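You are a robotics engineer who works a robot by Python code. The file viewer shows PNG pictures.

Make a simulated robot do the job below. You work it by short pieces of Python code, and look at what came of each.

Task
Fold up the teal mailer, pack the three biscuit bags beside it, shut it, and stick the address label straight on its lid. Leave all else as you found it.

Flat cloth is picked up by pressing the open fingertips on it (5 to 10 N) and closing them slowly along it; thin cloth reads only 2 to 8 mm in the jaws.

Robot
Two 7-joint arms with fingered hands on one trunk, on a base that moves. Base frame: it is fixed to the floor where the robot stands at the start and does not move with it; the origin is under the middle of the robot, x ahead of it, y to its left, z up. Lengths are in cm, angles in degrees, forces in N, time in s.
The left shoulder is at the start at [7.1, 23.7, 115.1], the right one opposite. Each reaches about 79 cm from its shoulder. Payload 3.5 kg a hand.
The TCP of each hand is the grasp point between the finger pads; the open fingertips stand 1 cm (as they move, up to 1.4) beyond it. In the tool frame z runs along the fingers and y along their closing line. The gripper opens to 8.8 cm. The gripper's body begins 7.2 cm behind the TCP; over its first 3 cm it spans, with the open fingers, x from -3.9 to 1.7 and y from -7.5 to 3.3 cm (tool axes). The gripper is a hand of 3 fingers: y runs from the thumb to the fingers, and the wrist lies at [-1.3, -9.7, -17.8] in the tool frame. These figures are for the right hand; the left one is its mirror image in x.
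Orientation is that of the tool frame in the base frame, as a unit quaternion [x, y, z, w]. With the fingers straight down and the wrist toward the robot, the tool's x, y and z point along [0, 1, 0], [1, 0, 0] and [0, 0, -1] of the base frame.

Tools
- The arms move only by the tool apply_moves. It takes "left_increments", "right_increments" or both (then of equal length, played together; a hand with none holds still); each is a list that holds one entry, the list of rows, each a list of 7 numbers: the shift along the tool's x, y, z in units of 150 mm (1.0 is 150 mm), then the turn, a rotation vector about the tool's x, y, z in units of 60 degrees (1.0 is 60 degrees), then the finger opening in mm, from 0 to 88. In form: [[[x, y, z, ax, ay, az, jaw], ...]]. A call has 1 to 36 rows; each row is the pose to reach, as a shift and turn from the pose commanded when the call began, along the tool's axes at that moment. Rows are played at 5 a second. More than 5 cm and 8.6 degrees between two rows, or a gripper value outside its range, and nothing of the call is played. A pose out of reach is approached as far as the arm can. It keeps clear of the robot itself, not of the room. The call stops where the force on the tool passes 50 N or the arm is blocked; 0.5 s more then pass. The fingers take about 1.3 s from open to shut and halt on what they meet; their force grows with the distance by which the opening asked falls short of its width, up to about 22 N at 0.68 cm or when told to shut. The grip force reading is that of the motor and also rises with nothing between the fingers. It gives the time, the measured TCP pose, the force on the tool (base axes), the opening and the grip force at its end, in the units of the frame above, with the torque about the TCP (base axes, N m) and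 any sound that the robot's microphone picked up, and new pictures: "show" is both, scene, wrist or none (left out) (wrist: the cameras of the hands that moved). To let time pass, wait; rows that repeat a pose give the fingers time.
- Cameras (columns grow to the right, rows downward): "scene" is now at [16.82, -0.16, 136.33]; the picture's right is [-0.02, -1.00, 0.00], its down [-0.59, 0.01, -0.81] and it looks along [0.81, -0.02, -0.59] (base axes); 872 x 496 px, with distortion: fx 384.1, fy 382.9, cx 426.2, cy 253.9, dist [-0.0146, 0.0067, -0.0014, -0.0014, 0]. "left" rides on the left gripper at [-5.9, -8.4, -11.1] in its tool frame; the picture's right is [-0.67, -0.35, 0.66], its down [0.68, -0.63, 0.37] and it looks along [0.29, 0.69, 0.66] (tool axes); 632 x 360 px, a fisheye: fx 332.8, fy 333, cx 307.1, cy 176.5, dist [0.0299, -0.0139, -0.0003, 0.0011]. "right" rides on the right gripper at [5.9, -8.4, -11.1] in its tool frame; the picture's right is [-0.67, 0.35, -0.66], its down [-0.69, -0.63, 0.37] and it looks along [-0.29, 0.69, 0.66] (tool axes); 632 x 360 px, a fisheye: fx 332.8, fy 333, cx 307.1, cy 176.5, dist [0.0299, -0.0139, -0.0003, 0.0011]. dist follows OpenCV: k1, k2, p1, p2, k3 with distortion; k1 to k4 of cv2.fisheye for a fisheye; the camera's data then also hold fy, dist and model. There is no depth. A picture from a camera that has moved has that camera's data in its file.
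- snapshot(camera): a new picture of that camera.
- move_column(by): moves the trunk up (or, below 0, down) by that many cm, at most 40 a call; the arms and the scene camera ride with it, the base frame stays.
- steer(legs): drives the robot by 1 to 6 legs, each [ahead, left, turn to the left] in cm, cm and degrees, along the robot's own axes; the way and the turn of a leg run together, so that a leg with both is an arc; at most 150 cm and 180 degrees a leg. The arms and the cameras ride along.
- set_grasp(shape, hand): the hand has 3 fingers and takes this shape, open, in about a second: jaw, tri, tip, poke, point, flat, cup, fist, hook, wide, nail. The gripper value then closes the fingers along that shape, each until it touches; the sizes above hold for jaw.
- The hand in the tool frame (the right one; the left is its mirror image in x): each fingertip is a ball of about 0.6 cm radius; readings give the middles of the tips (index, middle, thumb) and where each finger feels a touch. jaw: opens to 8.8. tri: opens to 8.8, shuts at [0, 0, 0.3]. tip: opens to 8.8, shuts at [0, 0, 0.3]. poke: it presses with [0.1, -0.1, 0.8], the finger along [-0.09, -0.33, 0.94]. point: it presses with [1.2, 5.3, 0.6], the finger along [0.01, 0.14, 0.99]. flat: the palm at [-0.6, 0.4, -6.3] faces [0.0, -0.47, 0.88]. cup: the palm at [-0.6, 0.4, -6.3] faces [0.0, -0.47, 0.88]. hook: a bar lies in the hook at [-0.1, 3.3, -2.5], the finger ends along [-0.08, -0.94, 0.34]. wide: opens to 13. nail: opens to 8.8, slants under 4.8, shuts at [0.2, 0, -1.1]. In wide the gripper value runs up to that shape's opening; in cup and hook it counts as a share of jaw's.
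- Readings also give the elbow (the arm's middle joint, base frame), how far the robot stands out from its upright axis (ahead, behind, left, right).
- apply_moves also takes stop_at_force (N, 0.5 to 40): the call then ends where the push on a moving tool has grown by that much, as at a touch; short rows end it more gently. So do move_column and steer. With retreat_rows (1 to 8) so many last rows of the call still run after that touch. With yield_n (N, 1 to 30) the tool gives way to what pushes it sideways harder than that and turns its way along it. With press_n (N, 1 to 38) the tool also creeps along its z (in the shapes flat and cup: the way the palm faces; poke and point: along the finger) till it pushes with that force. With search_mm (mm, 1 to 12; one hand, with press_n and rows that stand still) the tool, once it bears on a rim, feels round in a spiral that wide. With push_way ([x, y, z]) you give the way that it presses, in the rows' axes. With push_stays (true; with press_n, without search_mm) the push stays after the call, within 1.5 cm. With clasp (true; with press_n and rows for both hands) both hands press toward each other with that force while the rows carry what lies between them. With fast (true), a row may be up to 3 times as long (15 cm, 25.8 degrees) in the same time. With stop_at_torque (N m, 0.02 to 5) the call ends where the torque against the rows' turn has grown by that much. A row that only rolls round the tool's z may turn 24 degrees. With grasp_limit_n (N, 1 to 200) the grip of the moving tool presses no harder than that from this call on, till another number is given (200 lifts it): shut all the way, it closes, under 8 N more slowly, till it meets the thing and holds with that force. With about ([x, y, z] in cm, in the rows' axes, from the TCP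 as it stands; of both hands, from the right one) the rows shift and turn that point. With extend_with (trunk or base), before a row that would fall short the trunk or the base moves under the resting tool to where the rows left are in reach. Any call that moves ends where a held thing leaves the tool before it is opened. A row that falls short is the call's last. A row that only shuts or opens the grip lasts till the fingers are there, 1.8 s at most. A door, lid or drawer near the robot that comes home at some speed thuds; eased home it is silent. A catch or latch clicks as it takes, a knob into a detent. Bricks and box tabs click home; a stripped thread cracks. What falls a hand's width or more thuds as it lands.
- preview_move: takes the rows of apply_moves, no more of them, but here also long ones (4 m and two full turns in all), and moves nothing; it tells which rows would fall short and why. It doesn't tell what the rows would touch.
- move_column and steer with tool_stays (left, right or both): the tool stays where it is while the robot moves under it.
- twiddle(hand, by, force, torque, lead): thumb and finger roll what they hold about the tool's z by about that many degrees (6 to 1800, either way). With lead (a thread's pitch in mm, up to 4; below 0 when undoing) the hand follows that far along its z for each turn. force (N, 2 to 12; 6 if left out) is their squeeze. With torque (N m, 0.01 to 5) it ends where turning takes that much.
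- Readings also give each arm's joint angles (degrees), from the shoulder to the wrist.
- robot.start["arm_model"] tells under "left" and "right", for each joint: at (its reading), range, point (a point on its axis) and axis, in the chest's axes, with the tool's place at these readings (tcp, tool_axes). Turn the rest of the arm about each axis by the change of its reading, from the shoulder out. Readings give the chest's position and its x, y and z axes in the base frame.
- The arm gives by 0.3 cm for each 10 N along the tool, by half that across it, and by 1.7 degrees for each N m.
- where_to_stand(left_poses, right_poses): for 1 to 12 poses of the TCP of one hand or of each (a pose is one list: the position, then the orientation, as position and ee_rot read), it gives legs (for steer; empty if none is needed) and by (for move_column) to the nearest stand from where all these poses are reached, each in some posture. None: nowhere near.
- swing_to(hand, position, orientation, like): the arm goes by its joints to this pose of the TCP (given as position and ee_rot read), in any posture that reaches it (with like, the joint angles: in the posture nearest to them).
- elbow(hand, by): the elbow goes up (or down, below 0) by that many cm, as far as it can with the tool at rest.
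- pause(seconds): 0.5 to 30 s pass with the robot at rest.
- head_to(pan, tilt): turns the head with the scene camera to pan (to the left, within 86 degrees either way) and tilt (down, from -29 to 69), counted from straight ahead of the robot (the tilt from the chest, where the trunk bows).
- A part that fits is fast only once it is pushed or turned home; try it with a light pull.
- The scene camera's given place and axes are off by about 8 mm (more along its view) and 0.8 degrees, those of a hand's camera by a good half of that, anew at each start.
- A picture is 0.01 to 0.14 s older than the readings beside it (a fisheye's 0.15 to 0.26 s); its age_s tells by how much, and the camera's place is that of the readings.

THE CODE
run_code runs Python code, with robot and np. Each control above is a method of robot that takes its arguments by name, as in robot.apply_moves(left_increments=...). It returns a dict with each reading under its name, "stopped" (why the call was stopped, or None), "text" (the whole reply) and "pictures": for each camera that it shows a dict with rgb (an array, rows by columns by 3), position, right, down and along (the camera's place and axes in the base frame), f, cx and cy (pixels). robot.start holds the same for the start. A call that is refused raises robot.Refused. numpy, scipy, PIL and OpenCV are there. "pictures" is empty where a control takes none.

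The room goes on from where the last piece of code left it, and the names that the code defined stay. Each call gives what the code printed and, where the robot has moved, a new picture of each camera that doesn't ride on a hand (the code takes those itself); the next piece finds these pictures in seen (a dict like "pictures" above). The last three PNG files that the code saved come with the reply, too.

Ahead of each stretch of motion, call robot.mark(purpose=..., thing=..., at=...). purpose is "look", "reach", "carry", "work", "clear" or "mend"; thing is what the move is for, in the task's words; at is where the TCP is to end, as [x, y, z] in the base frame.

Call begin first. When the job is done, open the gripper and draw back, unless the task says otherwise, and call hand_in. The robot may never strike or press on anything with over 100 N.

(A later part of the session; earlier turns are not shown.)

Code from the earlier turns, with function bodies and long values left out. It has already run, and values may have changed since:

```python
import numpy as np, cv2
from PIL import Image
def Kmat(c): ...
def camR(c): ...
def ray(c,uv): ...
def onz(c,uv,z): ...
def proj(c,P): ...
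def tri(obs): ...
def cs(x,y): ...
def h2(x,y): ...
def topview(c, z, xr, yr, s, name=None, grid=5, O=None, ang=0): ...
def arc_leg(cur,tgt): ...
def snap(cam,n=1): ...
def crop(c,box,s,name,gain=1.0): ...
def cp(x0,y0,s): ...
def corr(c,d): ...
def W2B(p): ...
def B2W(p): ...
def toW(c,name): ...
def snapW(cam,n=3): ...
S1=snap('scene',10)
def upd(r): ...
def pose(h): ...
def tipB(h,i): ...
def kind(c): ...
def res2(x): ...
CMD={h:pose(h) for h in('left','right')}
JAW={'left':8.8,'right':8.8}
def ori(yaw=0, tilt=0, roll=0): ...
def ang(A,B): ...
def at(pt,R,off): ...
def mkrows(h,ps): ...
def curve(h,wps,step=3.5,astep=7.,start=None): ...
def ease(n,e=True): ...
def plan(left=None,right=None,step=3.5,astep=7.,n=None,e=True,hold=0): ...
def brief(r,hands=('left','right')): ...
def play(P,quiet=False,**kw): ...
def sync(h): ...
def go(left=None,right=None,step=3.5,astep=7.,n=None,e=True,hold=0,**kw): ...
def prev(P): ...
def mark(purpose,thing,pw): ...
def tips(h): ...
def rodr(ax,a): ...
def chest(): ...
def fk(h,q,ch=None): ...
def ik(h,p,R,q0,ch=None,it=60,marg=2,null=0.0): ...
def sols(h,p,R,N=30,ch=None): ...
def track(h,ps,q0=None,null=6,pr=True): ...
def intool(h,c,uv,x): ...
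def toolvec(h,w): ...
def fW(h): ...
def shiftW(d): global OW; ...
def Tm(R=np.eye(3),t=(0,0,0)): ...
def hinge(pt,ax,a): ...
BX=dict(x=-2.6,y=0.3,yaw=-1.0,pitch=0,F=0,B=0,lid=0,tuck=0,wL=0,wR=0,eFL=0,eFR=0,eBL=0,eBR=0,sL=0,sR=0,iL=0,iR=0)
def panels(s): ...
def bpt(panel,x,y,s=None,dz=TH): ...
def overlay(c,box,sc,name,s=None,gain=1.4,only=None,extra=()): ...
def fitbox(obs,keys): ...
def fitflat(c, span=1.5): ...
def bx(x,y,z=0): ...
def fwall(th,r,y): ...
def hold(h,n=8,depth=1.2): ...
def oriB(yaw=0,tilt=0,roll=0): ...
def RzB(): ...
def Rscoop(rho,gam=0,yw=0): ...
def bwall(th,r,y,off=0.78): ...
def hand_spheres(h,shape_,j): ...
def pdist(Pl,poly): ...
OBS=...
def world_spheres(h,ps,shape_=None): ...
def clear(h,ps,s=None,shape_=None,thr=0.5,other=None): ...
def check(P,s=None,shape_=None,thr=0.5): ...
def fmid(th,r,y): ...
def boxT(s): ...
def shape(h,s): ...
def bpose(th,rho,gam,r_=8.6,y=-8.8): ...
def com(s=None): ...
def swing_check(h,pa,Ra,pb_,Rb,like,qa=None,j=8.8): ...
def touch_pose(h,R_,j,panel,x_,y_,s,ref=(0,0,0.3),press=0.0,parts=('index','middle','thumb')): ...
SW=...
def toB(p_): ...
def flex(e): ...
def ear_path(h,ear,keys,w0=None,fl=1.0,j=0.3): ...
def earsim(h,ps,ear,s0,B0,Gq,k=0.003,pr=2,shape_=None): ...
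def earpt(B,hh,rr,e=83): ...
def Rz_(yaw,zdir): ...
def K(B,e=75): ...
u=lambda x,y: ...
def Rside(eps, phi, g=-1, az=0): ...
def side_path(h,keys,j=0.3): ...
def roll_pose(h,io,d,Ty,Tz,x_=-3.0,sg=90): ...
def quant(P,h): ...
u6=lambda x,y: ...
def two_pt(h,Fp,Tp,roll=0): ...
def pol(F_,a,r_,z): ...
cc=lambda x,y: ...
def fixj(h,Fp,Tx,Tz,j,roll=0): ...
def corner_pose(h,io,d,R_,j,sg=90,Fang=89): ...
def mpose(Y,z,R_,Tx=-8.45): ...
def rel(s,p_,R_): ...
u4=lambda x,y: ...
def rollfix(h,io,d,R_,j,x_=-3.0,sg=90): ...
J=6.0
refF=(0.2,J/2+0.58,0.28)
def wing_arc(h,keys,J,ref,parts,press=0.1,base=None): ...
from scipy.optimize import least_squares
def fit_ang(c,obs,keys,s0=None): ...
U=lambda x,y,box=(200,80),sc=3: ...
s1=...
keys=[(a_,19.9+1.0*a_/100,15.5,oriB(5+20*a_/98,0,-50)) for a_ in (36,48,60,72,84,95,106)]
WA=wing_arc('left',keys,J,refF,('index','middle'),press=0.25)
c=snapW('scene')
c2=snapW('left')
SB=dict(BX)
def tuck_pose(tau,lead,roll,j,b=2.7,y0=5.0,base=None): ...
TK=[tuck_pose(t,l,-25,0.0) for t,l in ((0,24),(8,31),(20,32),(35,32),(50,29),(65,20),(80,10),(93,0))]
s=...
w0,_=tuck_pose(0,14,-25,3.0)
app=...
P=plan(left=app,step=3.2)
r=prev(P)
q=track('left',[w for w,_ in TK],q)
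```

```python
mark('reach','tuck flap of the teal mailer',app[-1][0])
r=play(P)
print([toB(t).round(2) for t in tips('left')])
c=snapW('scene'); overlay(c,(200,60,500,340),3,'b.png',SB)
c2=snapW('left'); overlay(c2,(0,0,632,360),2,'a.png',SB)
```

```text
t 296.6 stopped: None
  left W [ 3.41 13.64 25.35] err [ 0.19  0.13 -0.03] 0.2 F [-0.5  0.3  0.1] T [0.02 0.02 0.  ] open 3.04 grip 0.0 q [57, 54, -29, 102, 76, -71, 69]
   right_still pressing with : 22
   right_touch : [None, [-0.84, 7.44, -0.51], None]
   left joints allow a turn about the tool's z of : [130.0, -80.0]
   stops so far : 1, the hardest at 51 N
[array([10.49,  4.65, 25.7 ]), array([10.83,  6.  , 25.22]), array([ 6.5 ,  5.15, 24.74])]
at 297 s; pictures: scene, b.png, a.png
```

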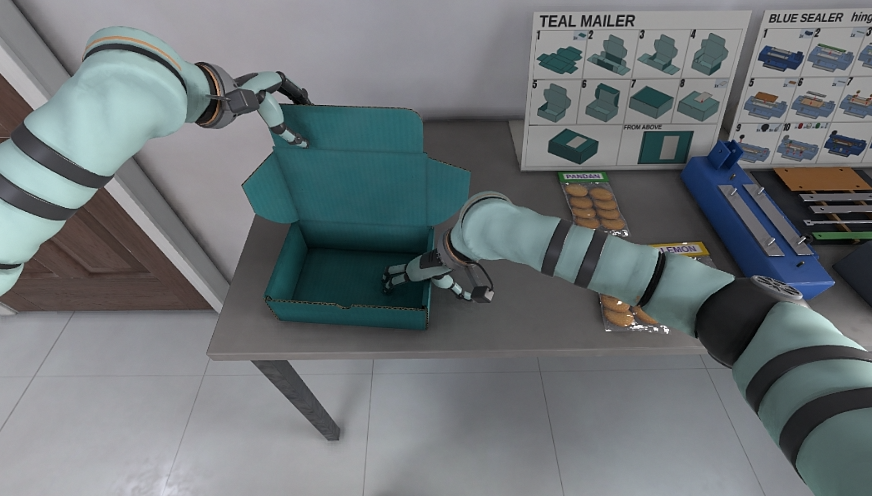

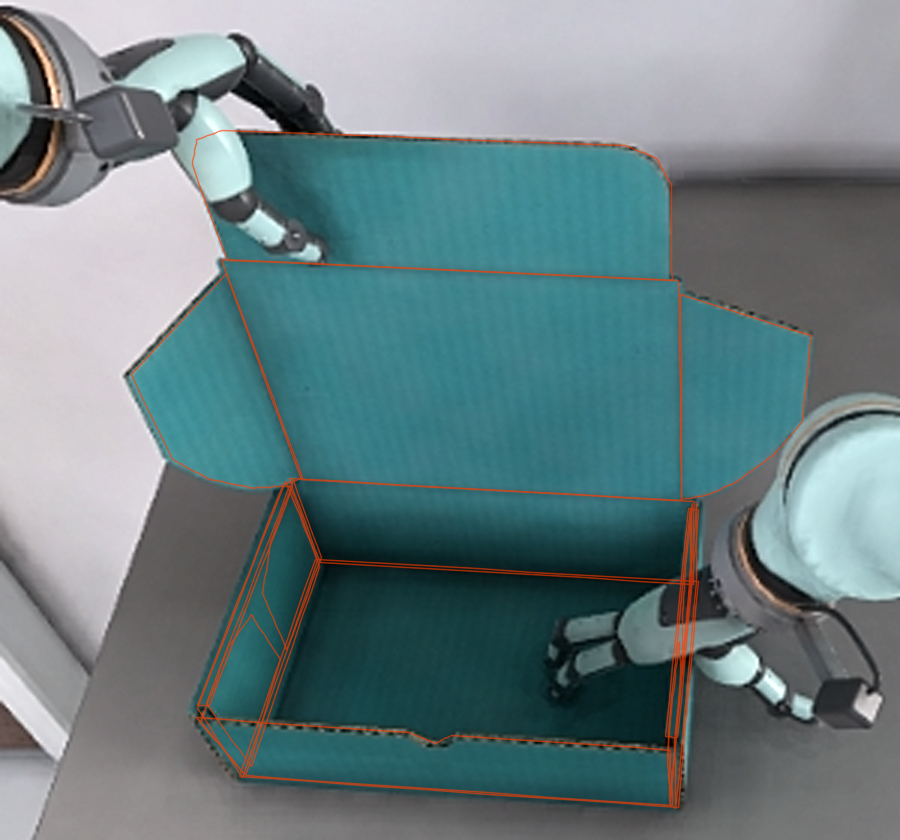

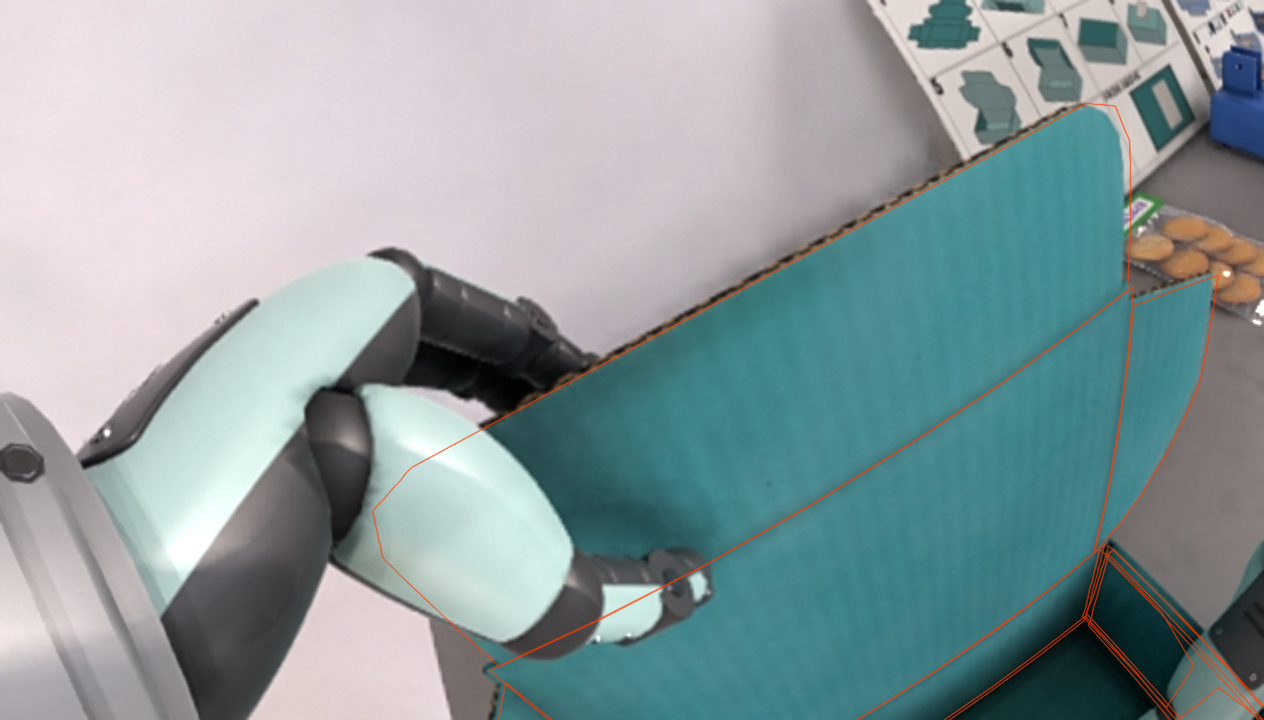

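```python
BX.update(SB); sync('left')
w1,_=tuck_pose(0,22,-25,0.0)
mark('work','tuck flap of the teal mailer',w1[0])
r=play({'left':[((CMD['left'][0]+w1[0])/2,tuck_pose(0,18,-25,0)[0][1],1.5),(w1[0],w1[1],0.0),(w1[0],w1[1],0.0)]},grasp_limit_n=16)
TK=[tuck_pose(t,l,-25,0.0,b=2.62) for t,l in ((5,29),(15,32),(25,32),(35,32))]
P=plan(left=[w for w,_ in TK],step=0.8,astep=5); rr=prev(P)
if 'every row is in reach' in rr['text'] and not r['stopped']:
    mark('work','tuck flap of the teal mailer',TK[-1][0][0])
    r=play(P,stop_at_force=16)
print([toB(t).round(2) for t in tips('left')])
c=snapW('scene'); overlay(c,(200,60,500,340),3,'b.png',TK[-1][1])
c2=snapW('left'); overlay(c2,(0,0,632,360),2,'a.png',TK[-1][1])
```

```text
t 297.7 stopped: None
  left W [ 3.14 13.38 25.4 ] err [-0.05 -0.14  0.02] 0.5 F [-0.1 -0.1  0.2] T [-0.01  0.04 -0.01] open 0.77 grip 0.0 q [52, 53, -27, 107, 66, -65, 69]
   right_still pressing with : 22
   right_touch : [None, [-0.74, 7.53, -0.74], None]
   left joints allow a turn about the tool's z of : [270.0, -70.0]
   stops so far : 1, the hardest at 51 N
every row is in reach
left fingertips at the last pose, as now bent (base frame): [[97.9, 55.4, 103.6], [99.0, 56.4, 103.2], [97.6, 56.1, 101.8]]
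t 300.1 stopped: None
  left W [ 1.29 13.57 24.77] err [-0.27 -0.09  0.03] 1.0 F [-3.2 -1.4  0.3] T [ 0.18  0.32 -0.01] open 0.08 grip 16.5 q [24, 34, -14, 112, 8, -15, 49]
   left_touch : [[-0.47, 1.7, -3.41], [0.64, -0.01, 0.06], [0.01, -0.36, 0.45]]
   right_still pressing with : 22
   right_touch : [None, [-0.88, 7.55, -0.56], None]
   left joints allow a turn about the tool's z of : [250.0, -50.0]
   stops so far : 1, the hardest at 51 N
[array([ 6.72,  4.77, 25.14]), array([ 7.07,  5.51, 24.82]), array([ 6.34,  4.91, 24.05])]
at 300 s; pictures: scene, b.png, a.png
```

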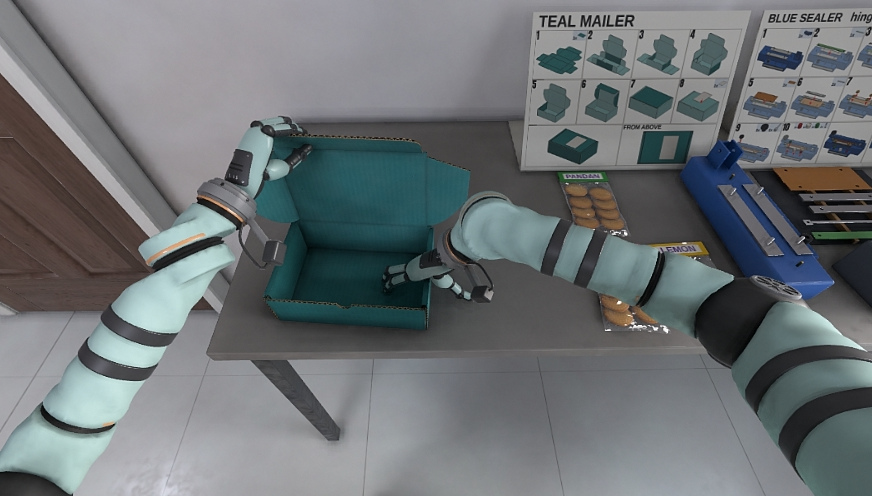

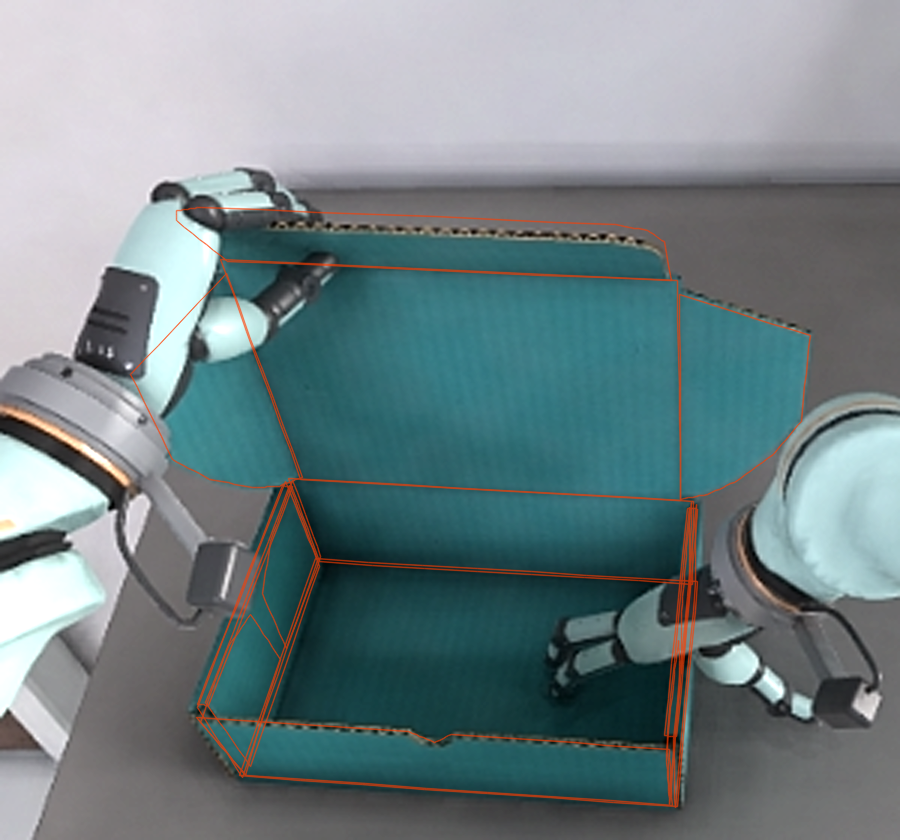

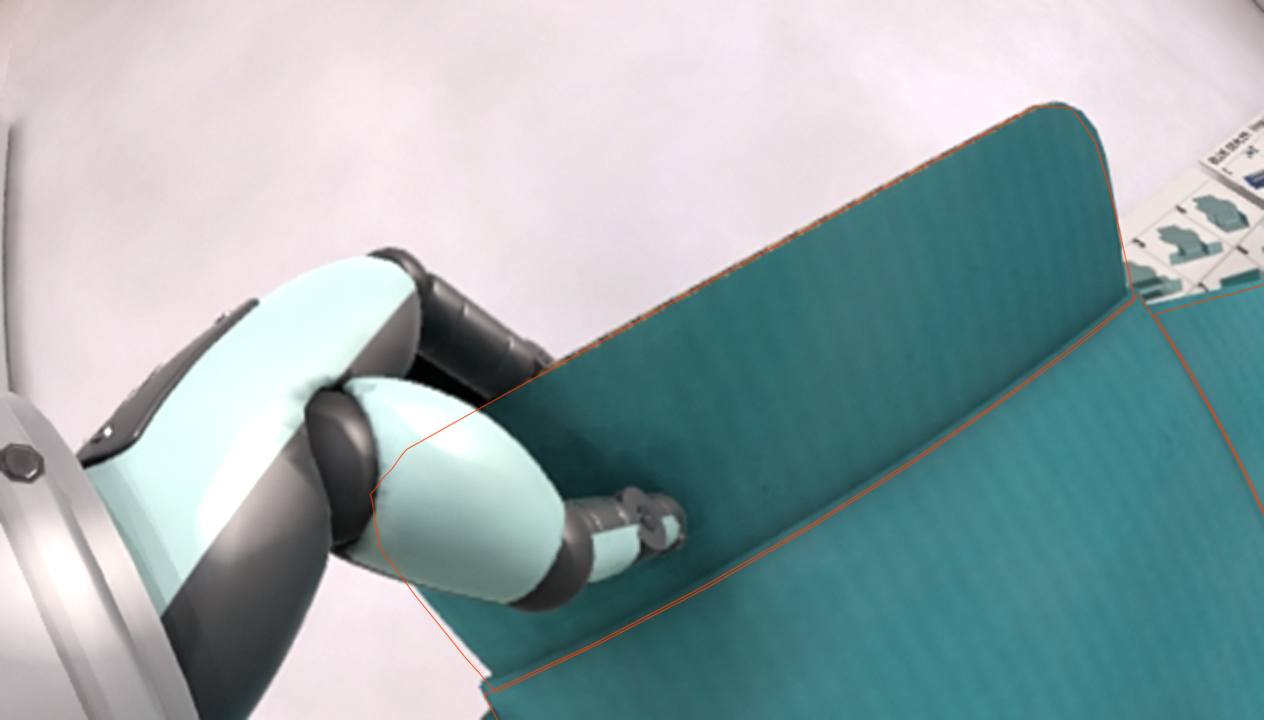

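```python
sync('left')
SB2=dict(BX); SB2['lid']=1.8
TK=[tuck_pose(t,l,-25,0.0,b=2.6,base=SB2) for t,l in ((52,23),(65,13),(78,2),(90,-8))]
P=plan(left=[w for w,_ in TK],step=0.6,astep=4); rr=prev(P); check(P,TK[-1][1],thr=0.0) if False else None
print(clear('left',TK[-1][0],TK[-1][1],thr=2.0))
if 'every row is in reach' in rr['text']:
    mark('work','tuck flap of the teal mailer',TK[-1][0][0])
    r=play(P,stop_at_force=18)
print([toB(t).round(2) for t in tips('left')])
c=snapW('scene'); overlay(c,(200,60,500,340),3,'b.png',TK[-1][1])
c2=snapW('left'); overlay(c2,(0,0,632,360),2,'a.png',TK[-1][1])
```

```text
every row is in reach
left fingertips at the last pose, as now bent (base frame): [[96.8, 56.4, 101.0], [97.6, 57.0, 100.8], [96.8, 56.6, 99.8]]
{('middle', 'lid'): 1.4, ('index', 'tuck'): -0.1, ('middle', 'tuck'): -0.2, ('thumb', 'tuck'): -0.2, ('thenar', 'tuck'): 0.1, ('palm', 'tuck'): 1.6}
t 302.0 stopped: None
  left W [ 0.07 13.52 23.25] err [-0.12 -0.26  0.72] 1.2 F [-1.2 -2.5 12.2] T [ 0.01 -0.1   0.  ] open 0.03 grip 15.8 q [19, 22, -9, 102, -9, 17, 32]
   left_touch : [[-0.18, 0.42, 0.28], [1.09, 0.34, 0.39], [0.11, 0.12, 0.22]]
   right_still pressing with : 22
   right_touch : [None, [-0.71, 7.53, -0.55], None]
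   left joints allow a turn about the tool's z of : [210.0, -40.0]
   stops so far : 1, the hardest at 51 N
[array([ 5.57,  4.6 , 23.8 ]), array([ 6.17,  5.64, 23.75]), array([ 5.3 ,  4.84, 22.96])]
at 302 s; pictures: scene, b.png, a.png
```

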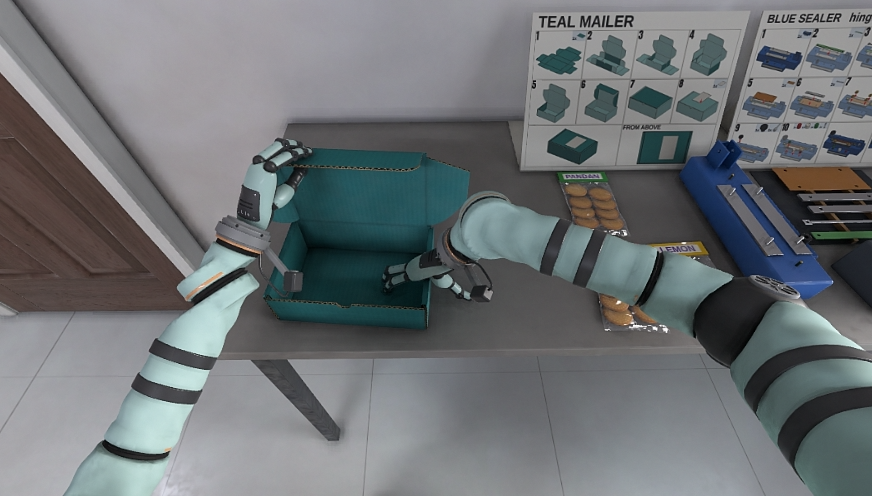

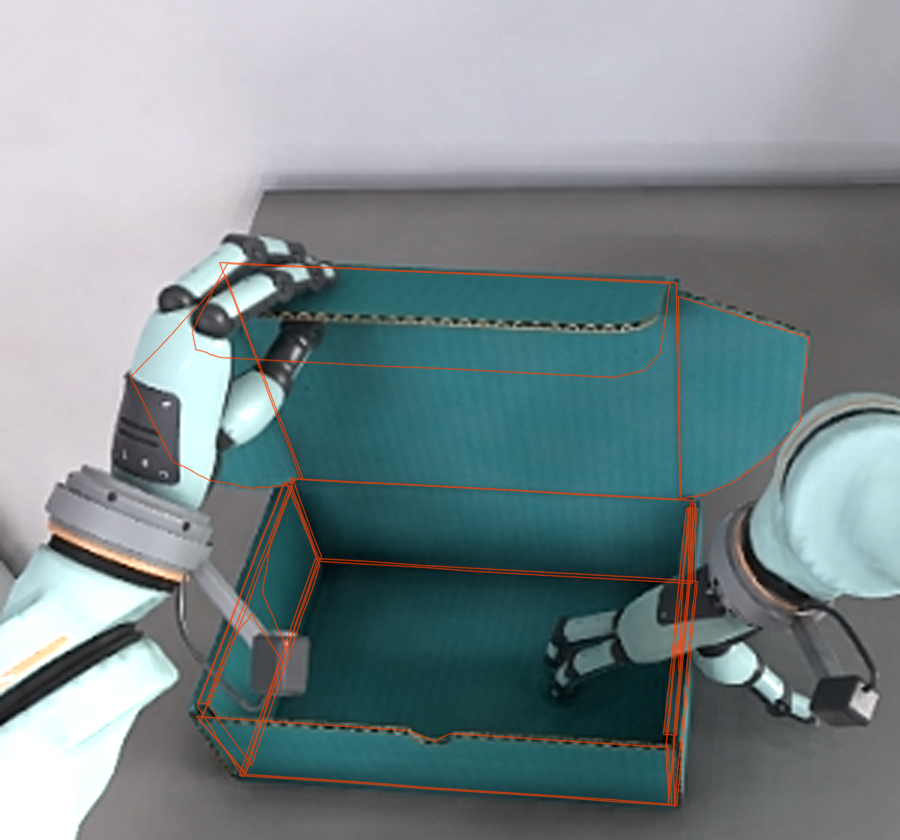

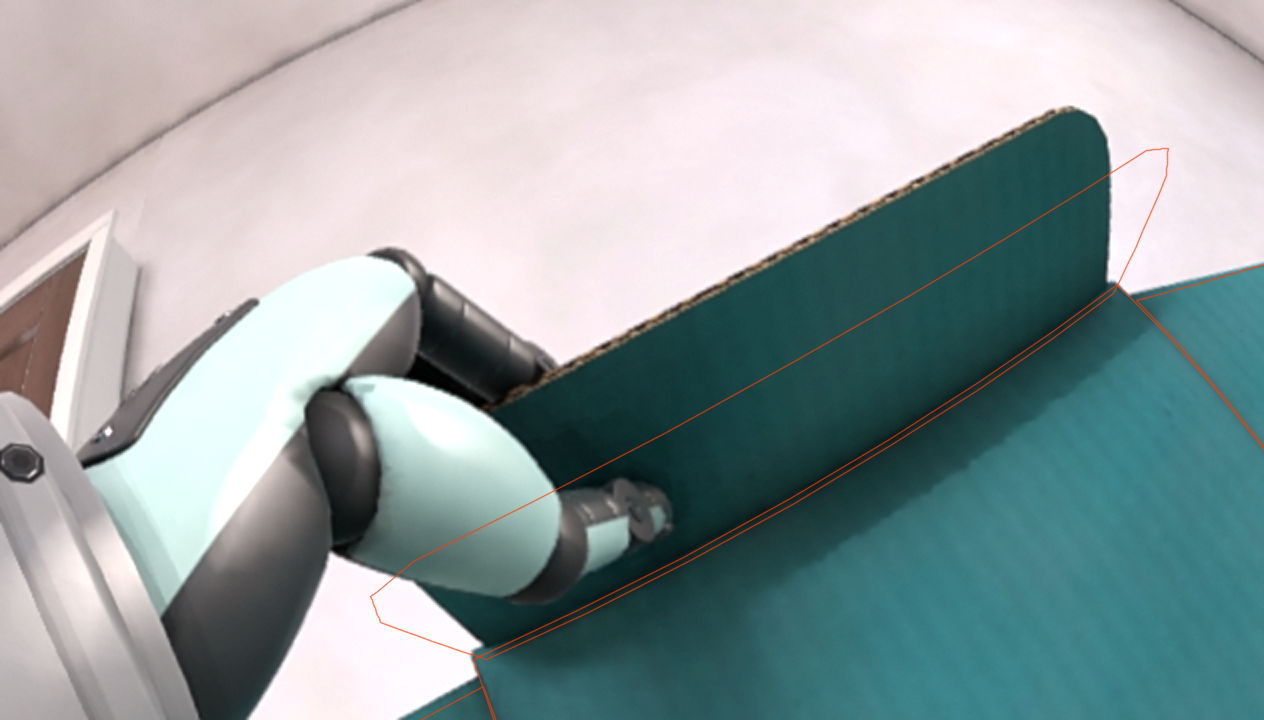

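```python
p,R=CMD['left']
mark('work','tuck flap of the teal mailer',p+[0,0,-0.8])
r=go(left=[(p+RzB()@np.array([-0.25,0,-0.8]),oriB(0,84,-25),0.0)],step=0.3,stop_at_force=10)
c=snapW('scene'); overlay(c,(200,60,500,340),3,'a.png',TK[-1][1])
print([toB(t).round(2) for t in tips('left')])
sync('left')
rel=[tuck_pose(66,8,-25,0.0,b=2.6,base=SB2)[0],tuck_pose(48,12,-25,1.2,b=2.7,base=SB2)[0],tuck_pose(43,8,-25,3.5,b=3.6,base=SB2)[0],tuck_pose(43,5,-27,4.0,b=8.6,y0=8,base=SB2)[0]]
s=dict(SB2); s['tuck']=44
P=plan(left=rel,step=1.3,astep=5); check(P,s,thr=0.3); rr=prev(P)
```

```text
t 303.5 stopped: None
  left W [-0.26 13.66 22.36] err [-0.2  -0.15  0.63] 1.4 F [-1.9 -1.1 11.2] T [ 0.   -0.14  0.02] open 0.03 grip 16.4 q [18, 20, -9, 99, -11, 24, 28]
   left_touch : [[-0.47, 0.29, 0.49], [1.18, 0.43, 0.52], [0.17, -0.02, 0.06]]
   right_still pressing with : 22
   right_touch : [None, [-0.79, 7.53, -0.56], None]
   left joints allow a turn about the tool's z of : [200.0, -40.0]
   stops so far : 1, the hardest at 51 N
[array([ 4.96,  4.3 , 22.93]), array([ 5.71,  5.75, 23.08]), array([ 5.08,  5.13, 21.95])]
left 13 rows; near: {'middle-tuck': [-0.7, 1, 4], 'index-tuck': [-0.8, 2, 5]}
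every row is in reach
left fingertips at the last pose, as now bent (base frame): [[95.1, 59.8, 107.0], [96.7, 61.1, 106.4], [95.2, 60.8, 106.1]]
at 304 s; pictures: scene, a.png
```

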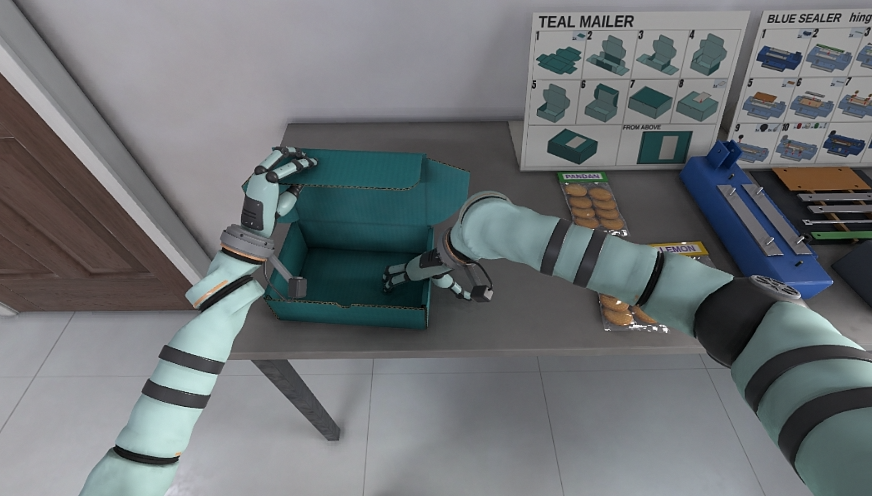

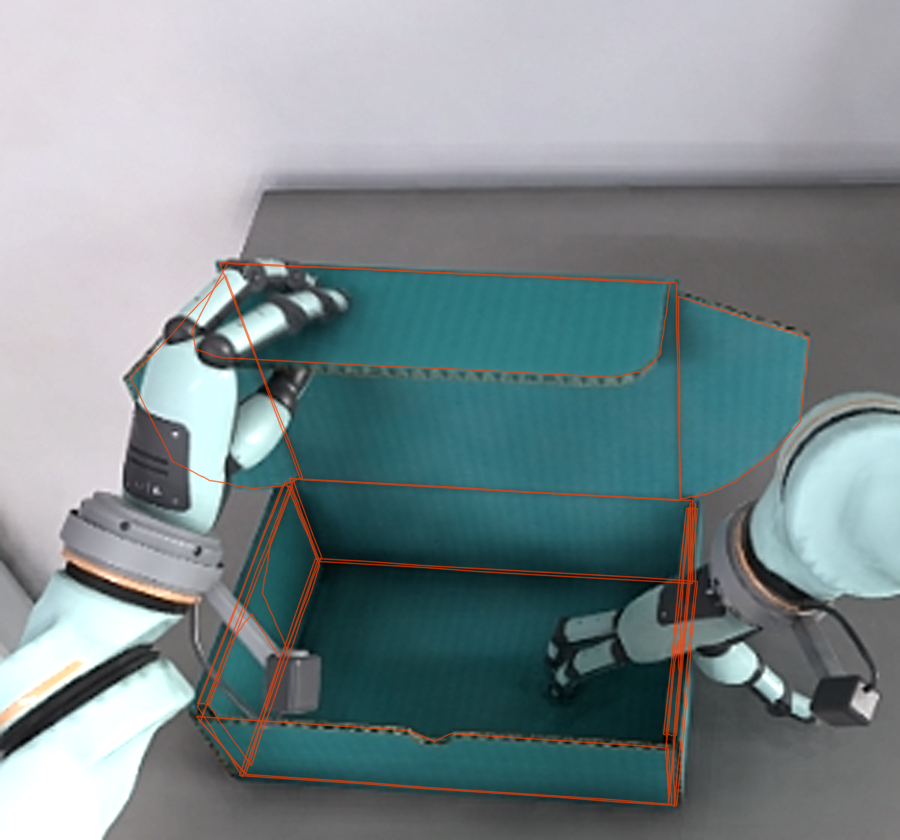

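```python
rel=[tuck_pose(68,6,-25,0.0,b=2.6,base=SB2)[0],tuck_pose(50,10,-25,1.5,b=2.7,base=SB2)[0],tuck_pose(46,6,-25,3.8,b=3.4,base=SB2)[0],tuck_pose(46,2,-27,4.0,b=8.8,y0=8.5,base=SB2)[0]]
P=plan(left=rel,step=1.4,astep=5)
old=CMD['left']; oj=JAW['left']; CMD['left']=rel[-1][:2]; JAW['left']=4.0
P2=plan(left=[(bx(-4.5,15,25),oriB(0,35,-32),4.0),(bx(-7,19,19),oriB(0,22,-35),4.0)],step=3.5); CMD['left']=old; JAW['left']=oj
# one flowing list: drop the slow-down rows at the joint
P['left']=P['left'][:-1]+[P['left'][-1]]+P2['left'][1:]
s=dict(BX); s['tuck']=46
check(P,s,thr=0.3); rr=prev(P)
if 'every row is in reach' in rr['text']:
    mark('clear','tuck flap of the teal mailer',P['left'][-1][0])
    r=play(P)
c=snapW('scene'); overlay(c,(200,60,500,340),3,'a.png',s)
```

```text
left 18 rows; near: {'middle-tuck': [-0.8, 1, 5], 'index-tuck': [-0.6, 2, 5]}
every row is in reach
left fingertips at the last pose, as now bent (base frame): [[91.3, 73.5, 97.1], [92.5, 74.7, 96.0], [91.1, 74.6, 96.3]]
Traceback (most recent call last):
  File "code154", line 11, in <module>
    r=play(P)
  File "code14", line 56, in play
    r=robot.apply_moves(**{h+'_increments':mkrows(h,ps[i:i+36]) for h,ps in P.items()},**kw); upd(r)
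Refused: row 14 steps farther than a row can; nothing moved
at 304 s; pictures: scene
```

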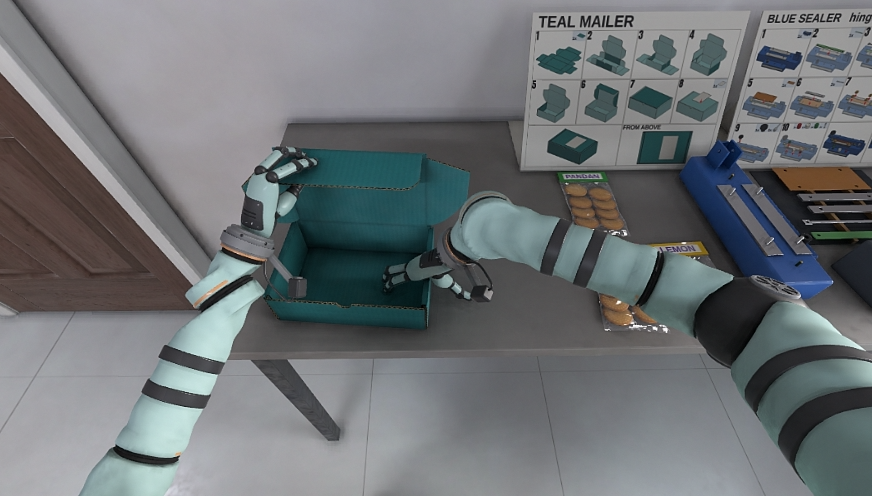

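```python
P['left']=P['left'][:13]+P2['left']
mark('clear','tuck flap of the teal mailer',P['left'][-1][0])
r=play(P)
c=snapW('scene'); overlay(c,(200,60,500,340),3,'a.png',s)
```

```text
t 308.9 stopped: None
  left W [-10.59  28.8   18.54] err [ 0.25  0.08 -0.46] 0.6 F [ 0.5 -0.9  0.1] T [-0.01 -0.01  0.02] open 3.98 grip 0.1 q [21, 102, -39, 120, 54, 8, 64]
   right_still pressing with : 22
   right_touch : [None, [-0.83, 7.4, -0.57], None]
   left joints allow a turn about the tool's z of : [330.0, 0.0]
   stops so far : 1, the hardest at 51 N
at 309 s; pictures: scene, a.png
```

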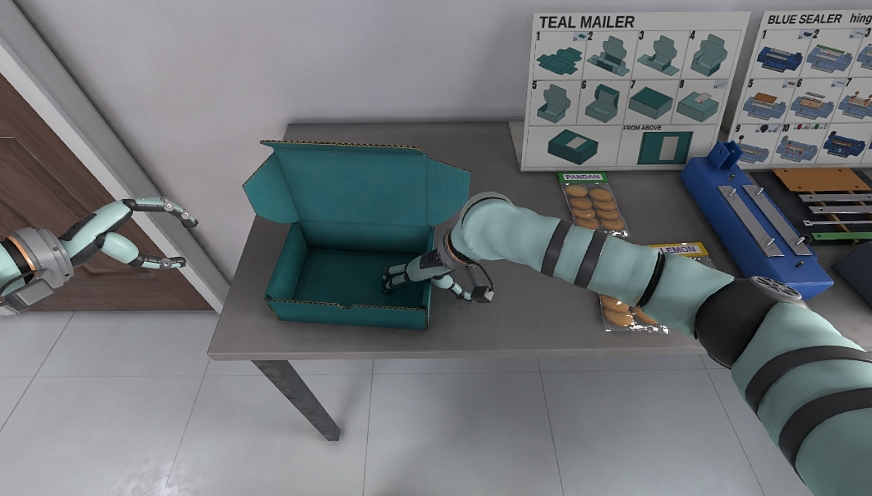

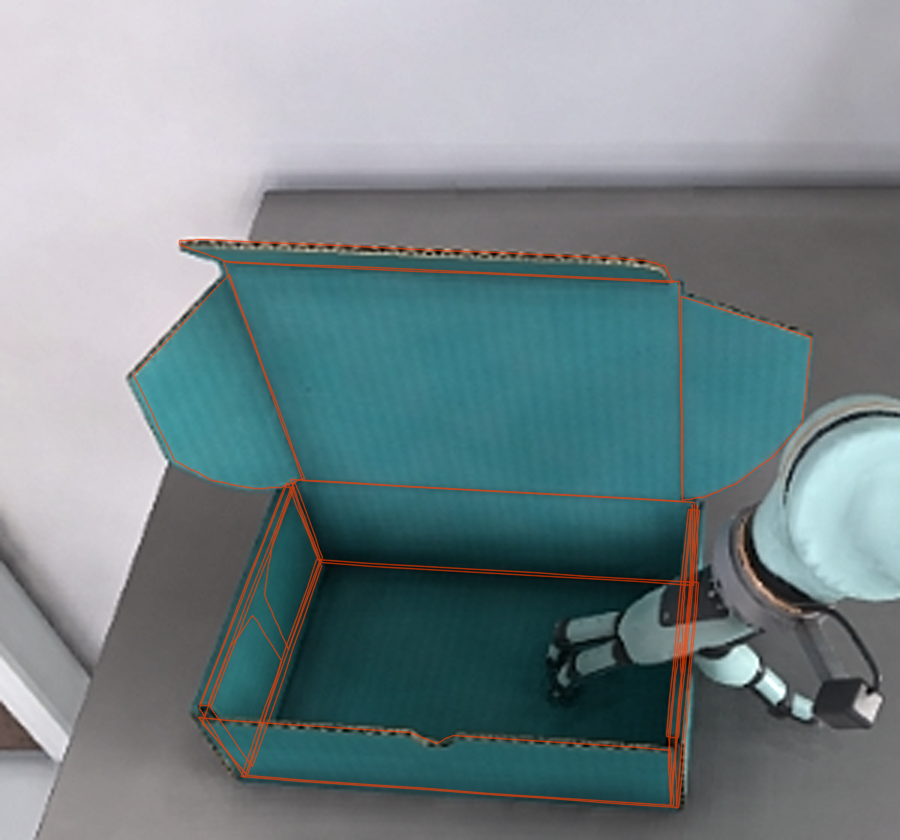

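```python
BX['tuck']=47
pics={k:v for k,v in list(globals().items()) if isinstance(v,dict) and 'rgb' in v}
for k,v in pics.items(): print(k,v['rgb'].shape,np.round(v['position'],1),np.round(v['along'],2))
print(OBS)
```

```text
L0 (360, 632, 3) [ 41.2  23.8 118.9] [ 0.7   0.29 -0.66]
c (496, 872, 3) [-42.3  -2.2  56.4] [ 0.61 -0.   -0.79]
S1 (496, 872, 3) [ 58.4  53.4 133.7] [ 0.56 -0.2  -0.8 ]
SW (496, 872, 3) [-42.2  -2.3  56.5] [ 0.61 -0.   -0.79]
LW (360, 632, 3) [-28.1  32.4   8.8] [ 0.34 -0.93 -0.16]
RWc (360, 632, 3) [-22.6  -6.    9.8] [ 0.59  0.51 -0.62]
cl (360, 632, 3) [-12.7  33.6  14.9] [ 0.21 -0.96 -0.17]
cr (360, 632, 3) [-15.5  -8.5  11.9] [ 0.41  0.55 -0.73]
c2 (360, 632, 3) [-13.6  14.   17.2] [ 0.8  -0.09  0.59]
c3 (360, 632, 3) [-15.7  -8.5  11.9] [ 0.41  0.56 -0.72]
{'straw': ((-16, -41.3, 0), (3, -30.5, 2.5)), 'pandan': ((4, -41, 0), (23, -30.5, 2.5)), 'lemon': ((-16, -54, 0), (3, -42.8, 2.5)), 'table': ((-18.2, -150, -3), (43, 31.7, 0)), 'card': ((23.5, -65, 0), (40, -23, 30)), 'sealer': ((-10.5, -76, 0), (24, -56.5, 10))}
at 309 s; pictures: none, as the robot has not moved
```

```python
crop(SW,(520,150,800,350),4,'a.png')
topview(SW,1.0,(-20,27),(-62,-24),22,'b.png');
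S1W=toW(S1,'scene') if 'model' not in S1 or True else S1
try: topview(S1W,1.0,(-20,27),(-62,-24),22,'c.png')
except Exception as e: print(e)
```

```text
at 309 s; pictures: a.png, b.png, c.png
```

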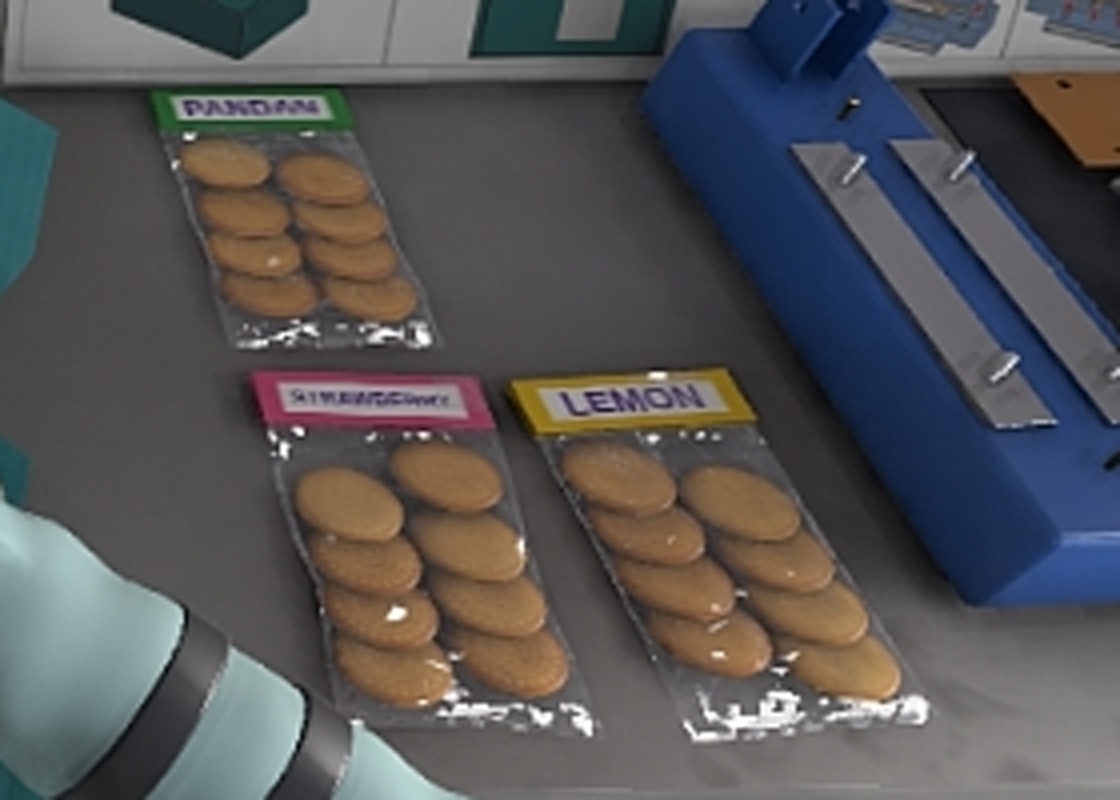

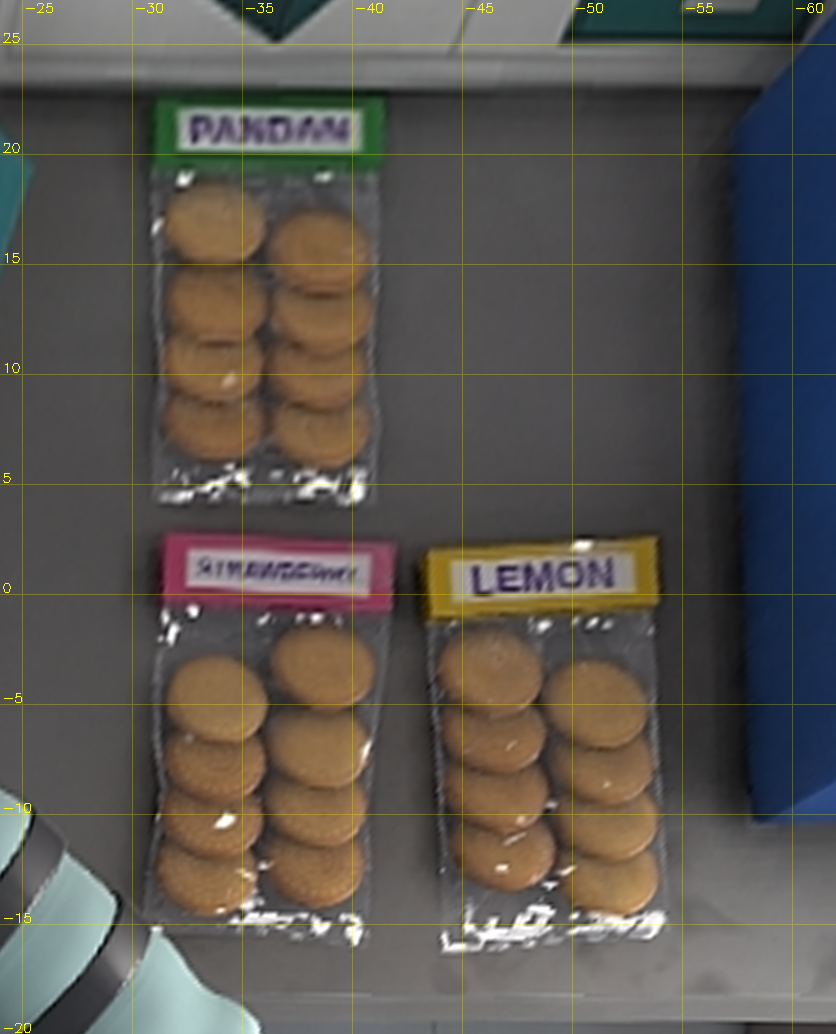

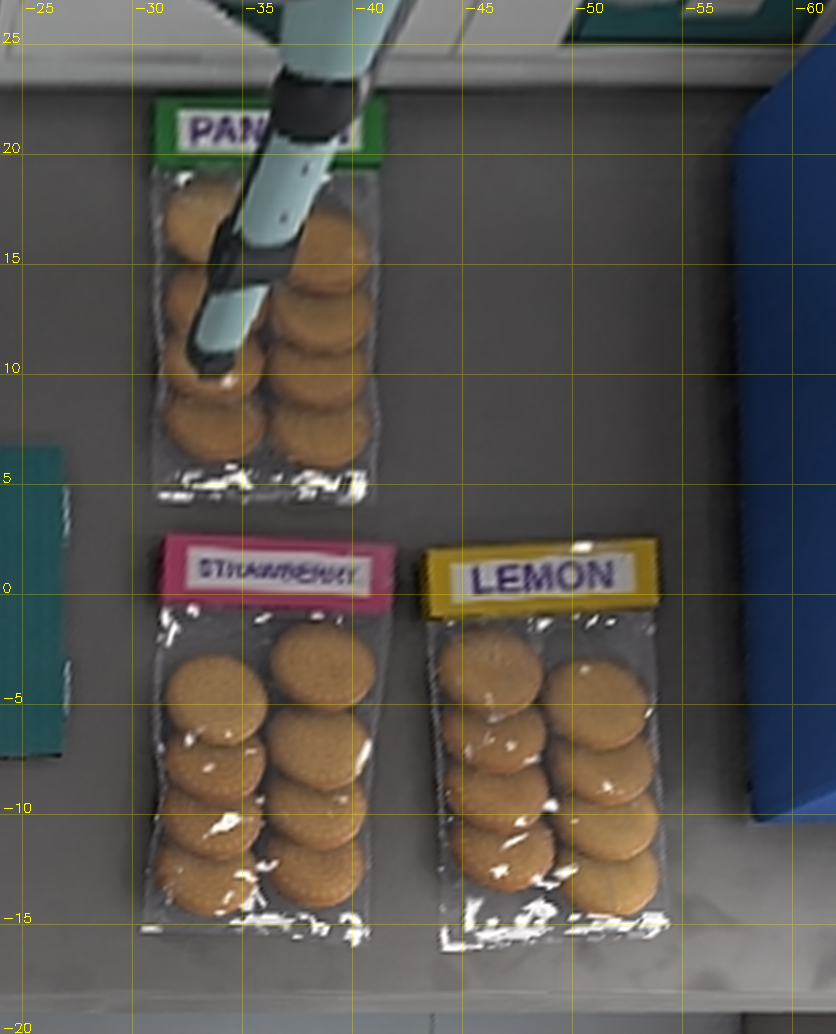

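```python
BAG={'straw':dict(c=np.array([-7.7,-35.95]),yaw=-3.5),'lemon':dict(c=np.array([-8.0,-48.85]),yaw=2.0),'pandan':dict(c=np.array([12.0,-36.1]),yaw=0.0)}
sync('right'); sync('left')
p,R=CMD['right']; b=BAG['straw']; Rb=ori(90+b['yaw'])
wp=[(p+[0,0,2.5],R,13.0),(p+[0,-1.0,9.3],R,13.0),(np.array([-8.2,-16,11.0]),ori(82,-4),12.6),(np.array([*b['c']+[0,3],7.5]),Rb,11.8),(np.array([*b['c'],4.2]),Rb,11.8)]
P=quant(plan(right=wp,step=3.6),'right'); check(P,thr=0.8); rr=prev(P)
if 'every row is in reach' in rr['text']:
    mark('reach','strawberry biscuit bag',wp[-1][0])
    r=play(P)
    p,R=pose('right'); print(((tips('right')-p)@R).round(2)); print(tips('right').round(2))
c=snapW('scene'); overlay(c,(200,60,760,380),2,'a.png',BX)
c3=snapW('right'); crop(c3,(0,0,632,360),2,'b.png')
```

```text
right 14 rows; near: {'palm-sR': [0.4, 0, 0], 'palm-pR': [-0.0, 0, 0], 'palm-iR': [-0.0, 0, 0]}
every row is in reach
right fingertips at the last pose, as now bent (base frame): [[75.2, 19.1, 84.1], [76.5, 18.6, 83.9], [70.2, 5.9, 84.8]]
t 312.8 stopped: None
  right W [ -7.5  -35.86   5.33] err [0.2  0.09 1.13] 2.8 F [ 0.6 -0.3  0. ] T [ 0.    0.   -0.05] open 11.73 grip 0.0 q [47, 65, -43, 76, 134, -88, -52]
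   right joints allow a turn about the tool's z of : [160.0, -190.0]
   stops so far : 1, the hardest at 51 N
[[ 0.52  6.47 -0.72]
 [-0.89  6.48 -0.65]
 [ 0.09 -6.66 -0.88]]
[[ -7.59 -29.35   5.77]
 [ -6.19 -29.43   5.67]
 [ -7.99 -42.46   6.51]]
at 313 s; pictures: scene, a.png, b.png
```

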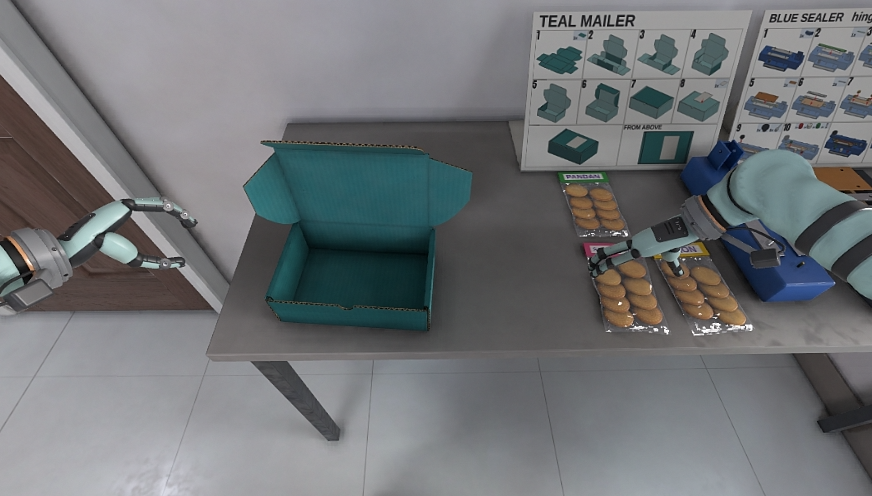

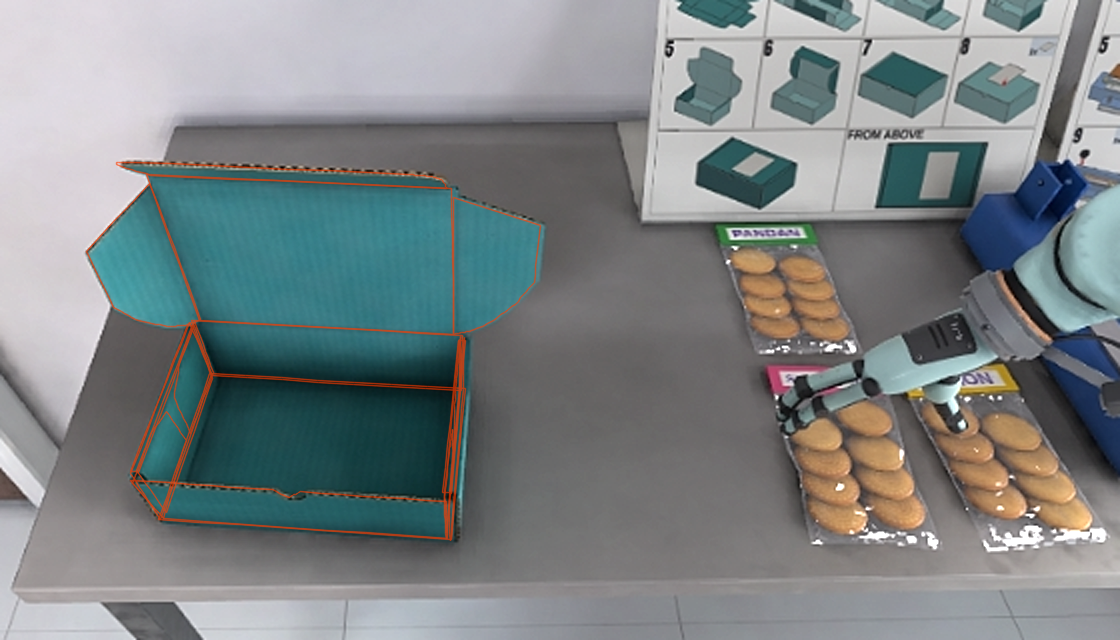

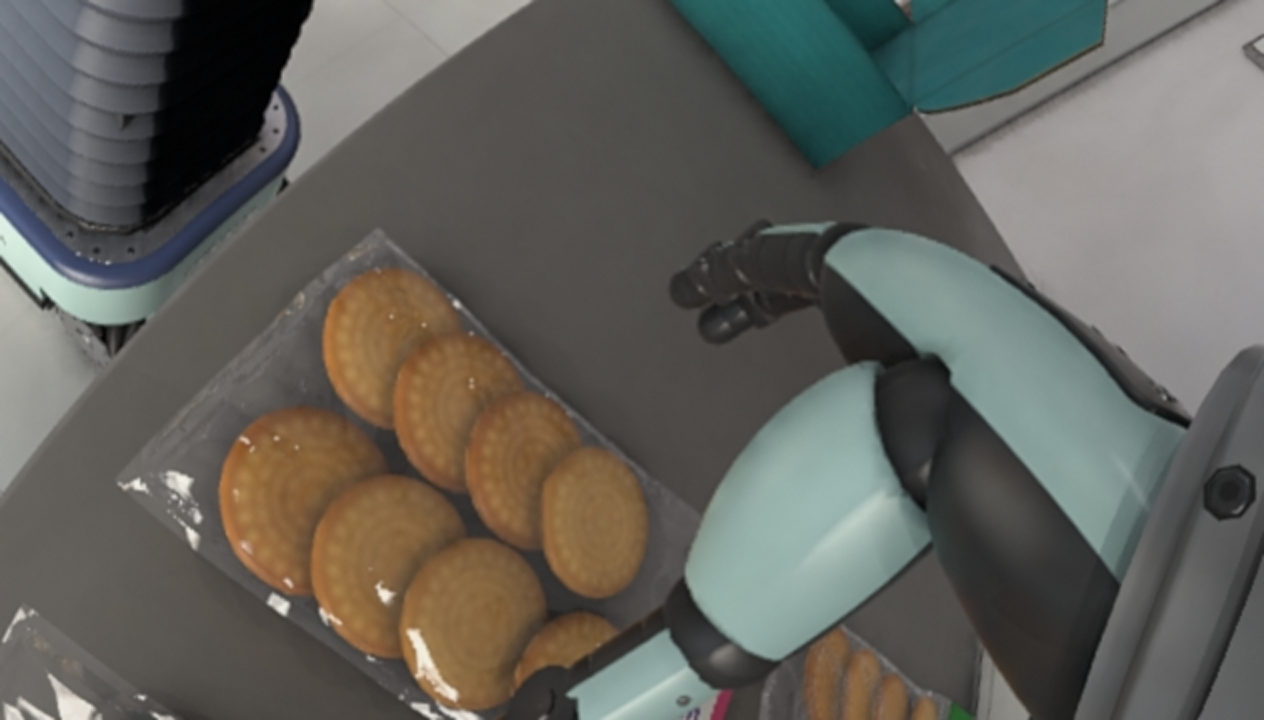

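```python
sync('right')
ims=[np.hstack([topview(cc,z,(-18,4),(-46,-28),26,grid=2) for cc in (c,c3)]) for z in (0.7,1.4)]
Image.fromarray(np.vstack(ims)).save('a.png')
```

```text
at 313 s; pictures: a.png
```

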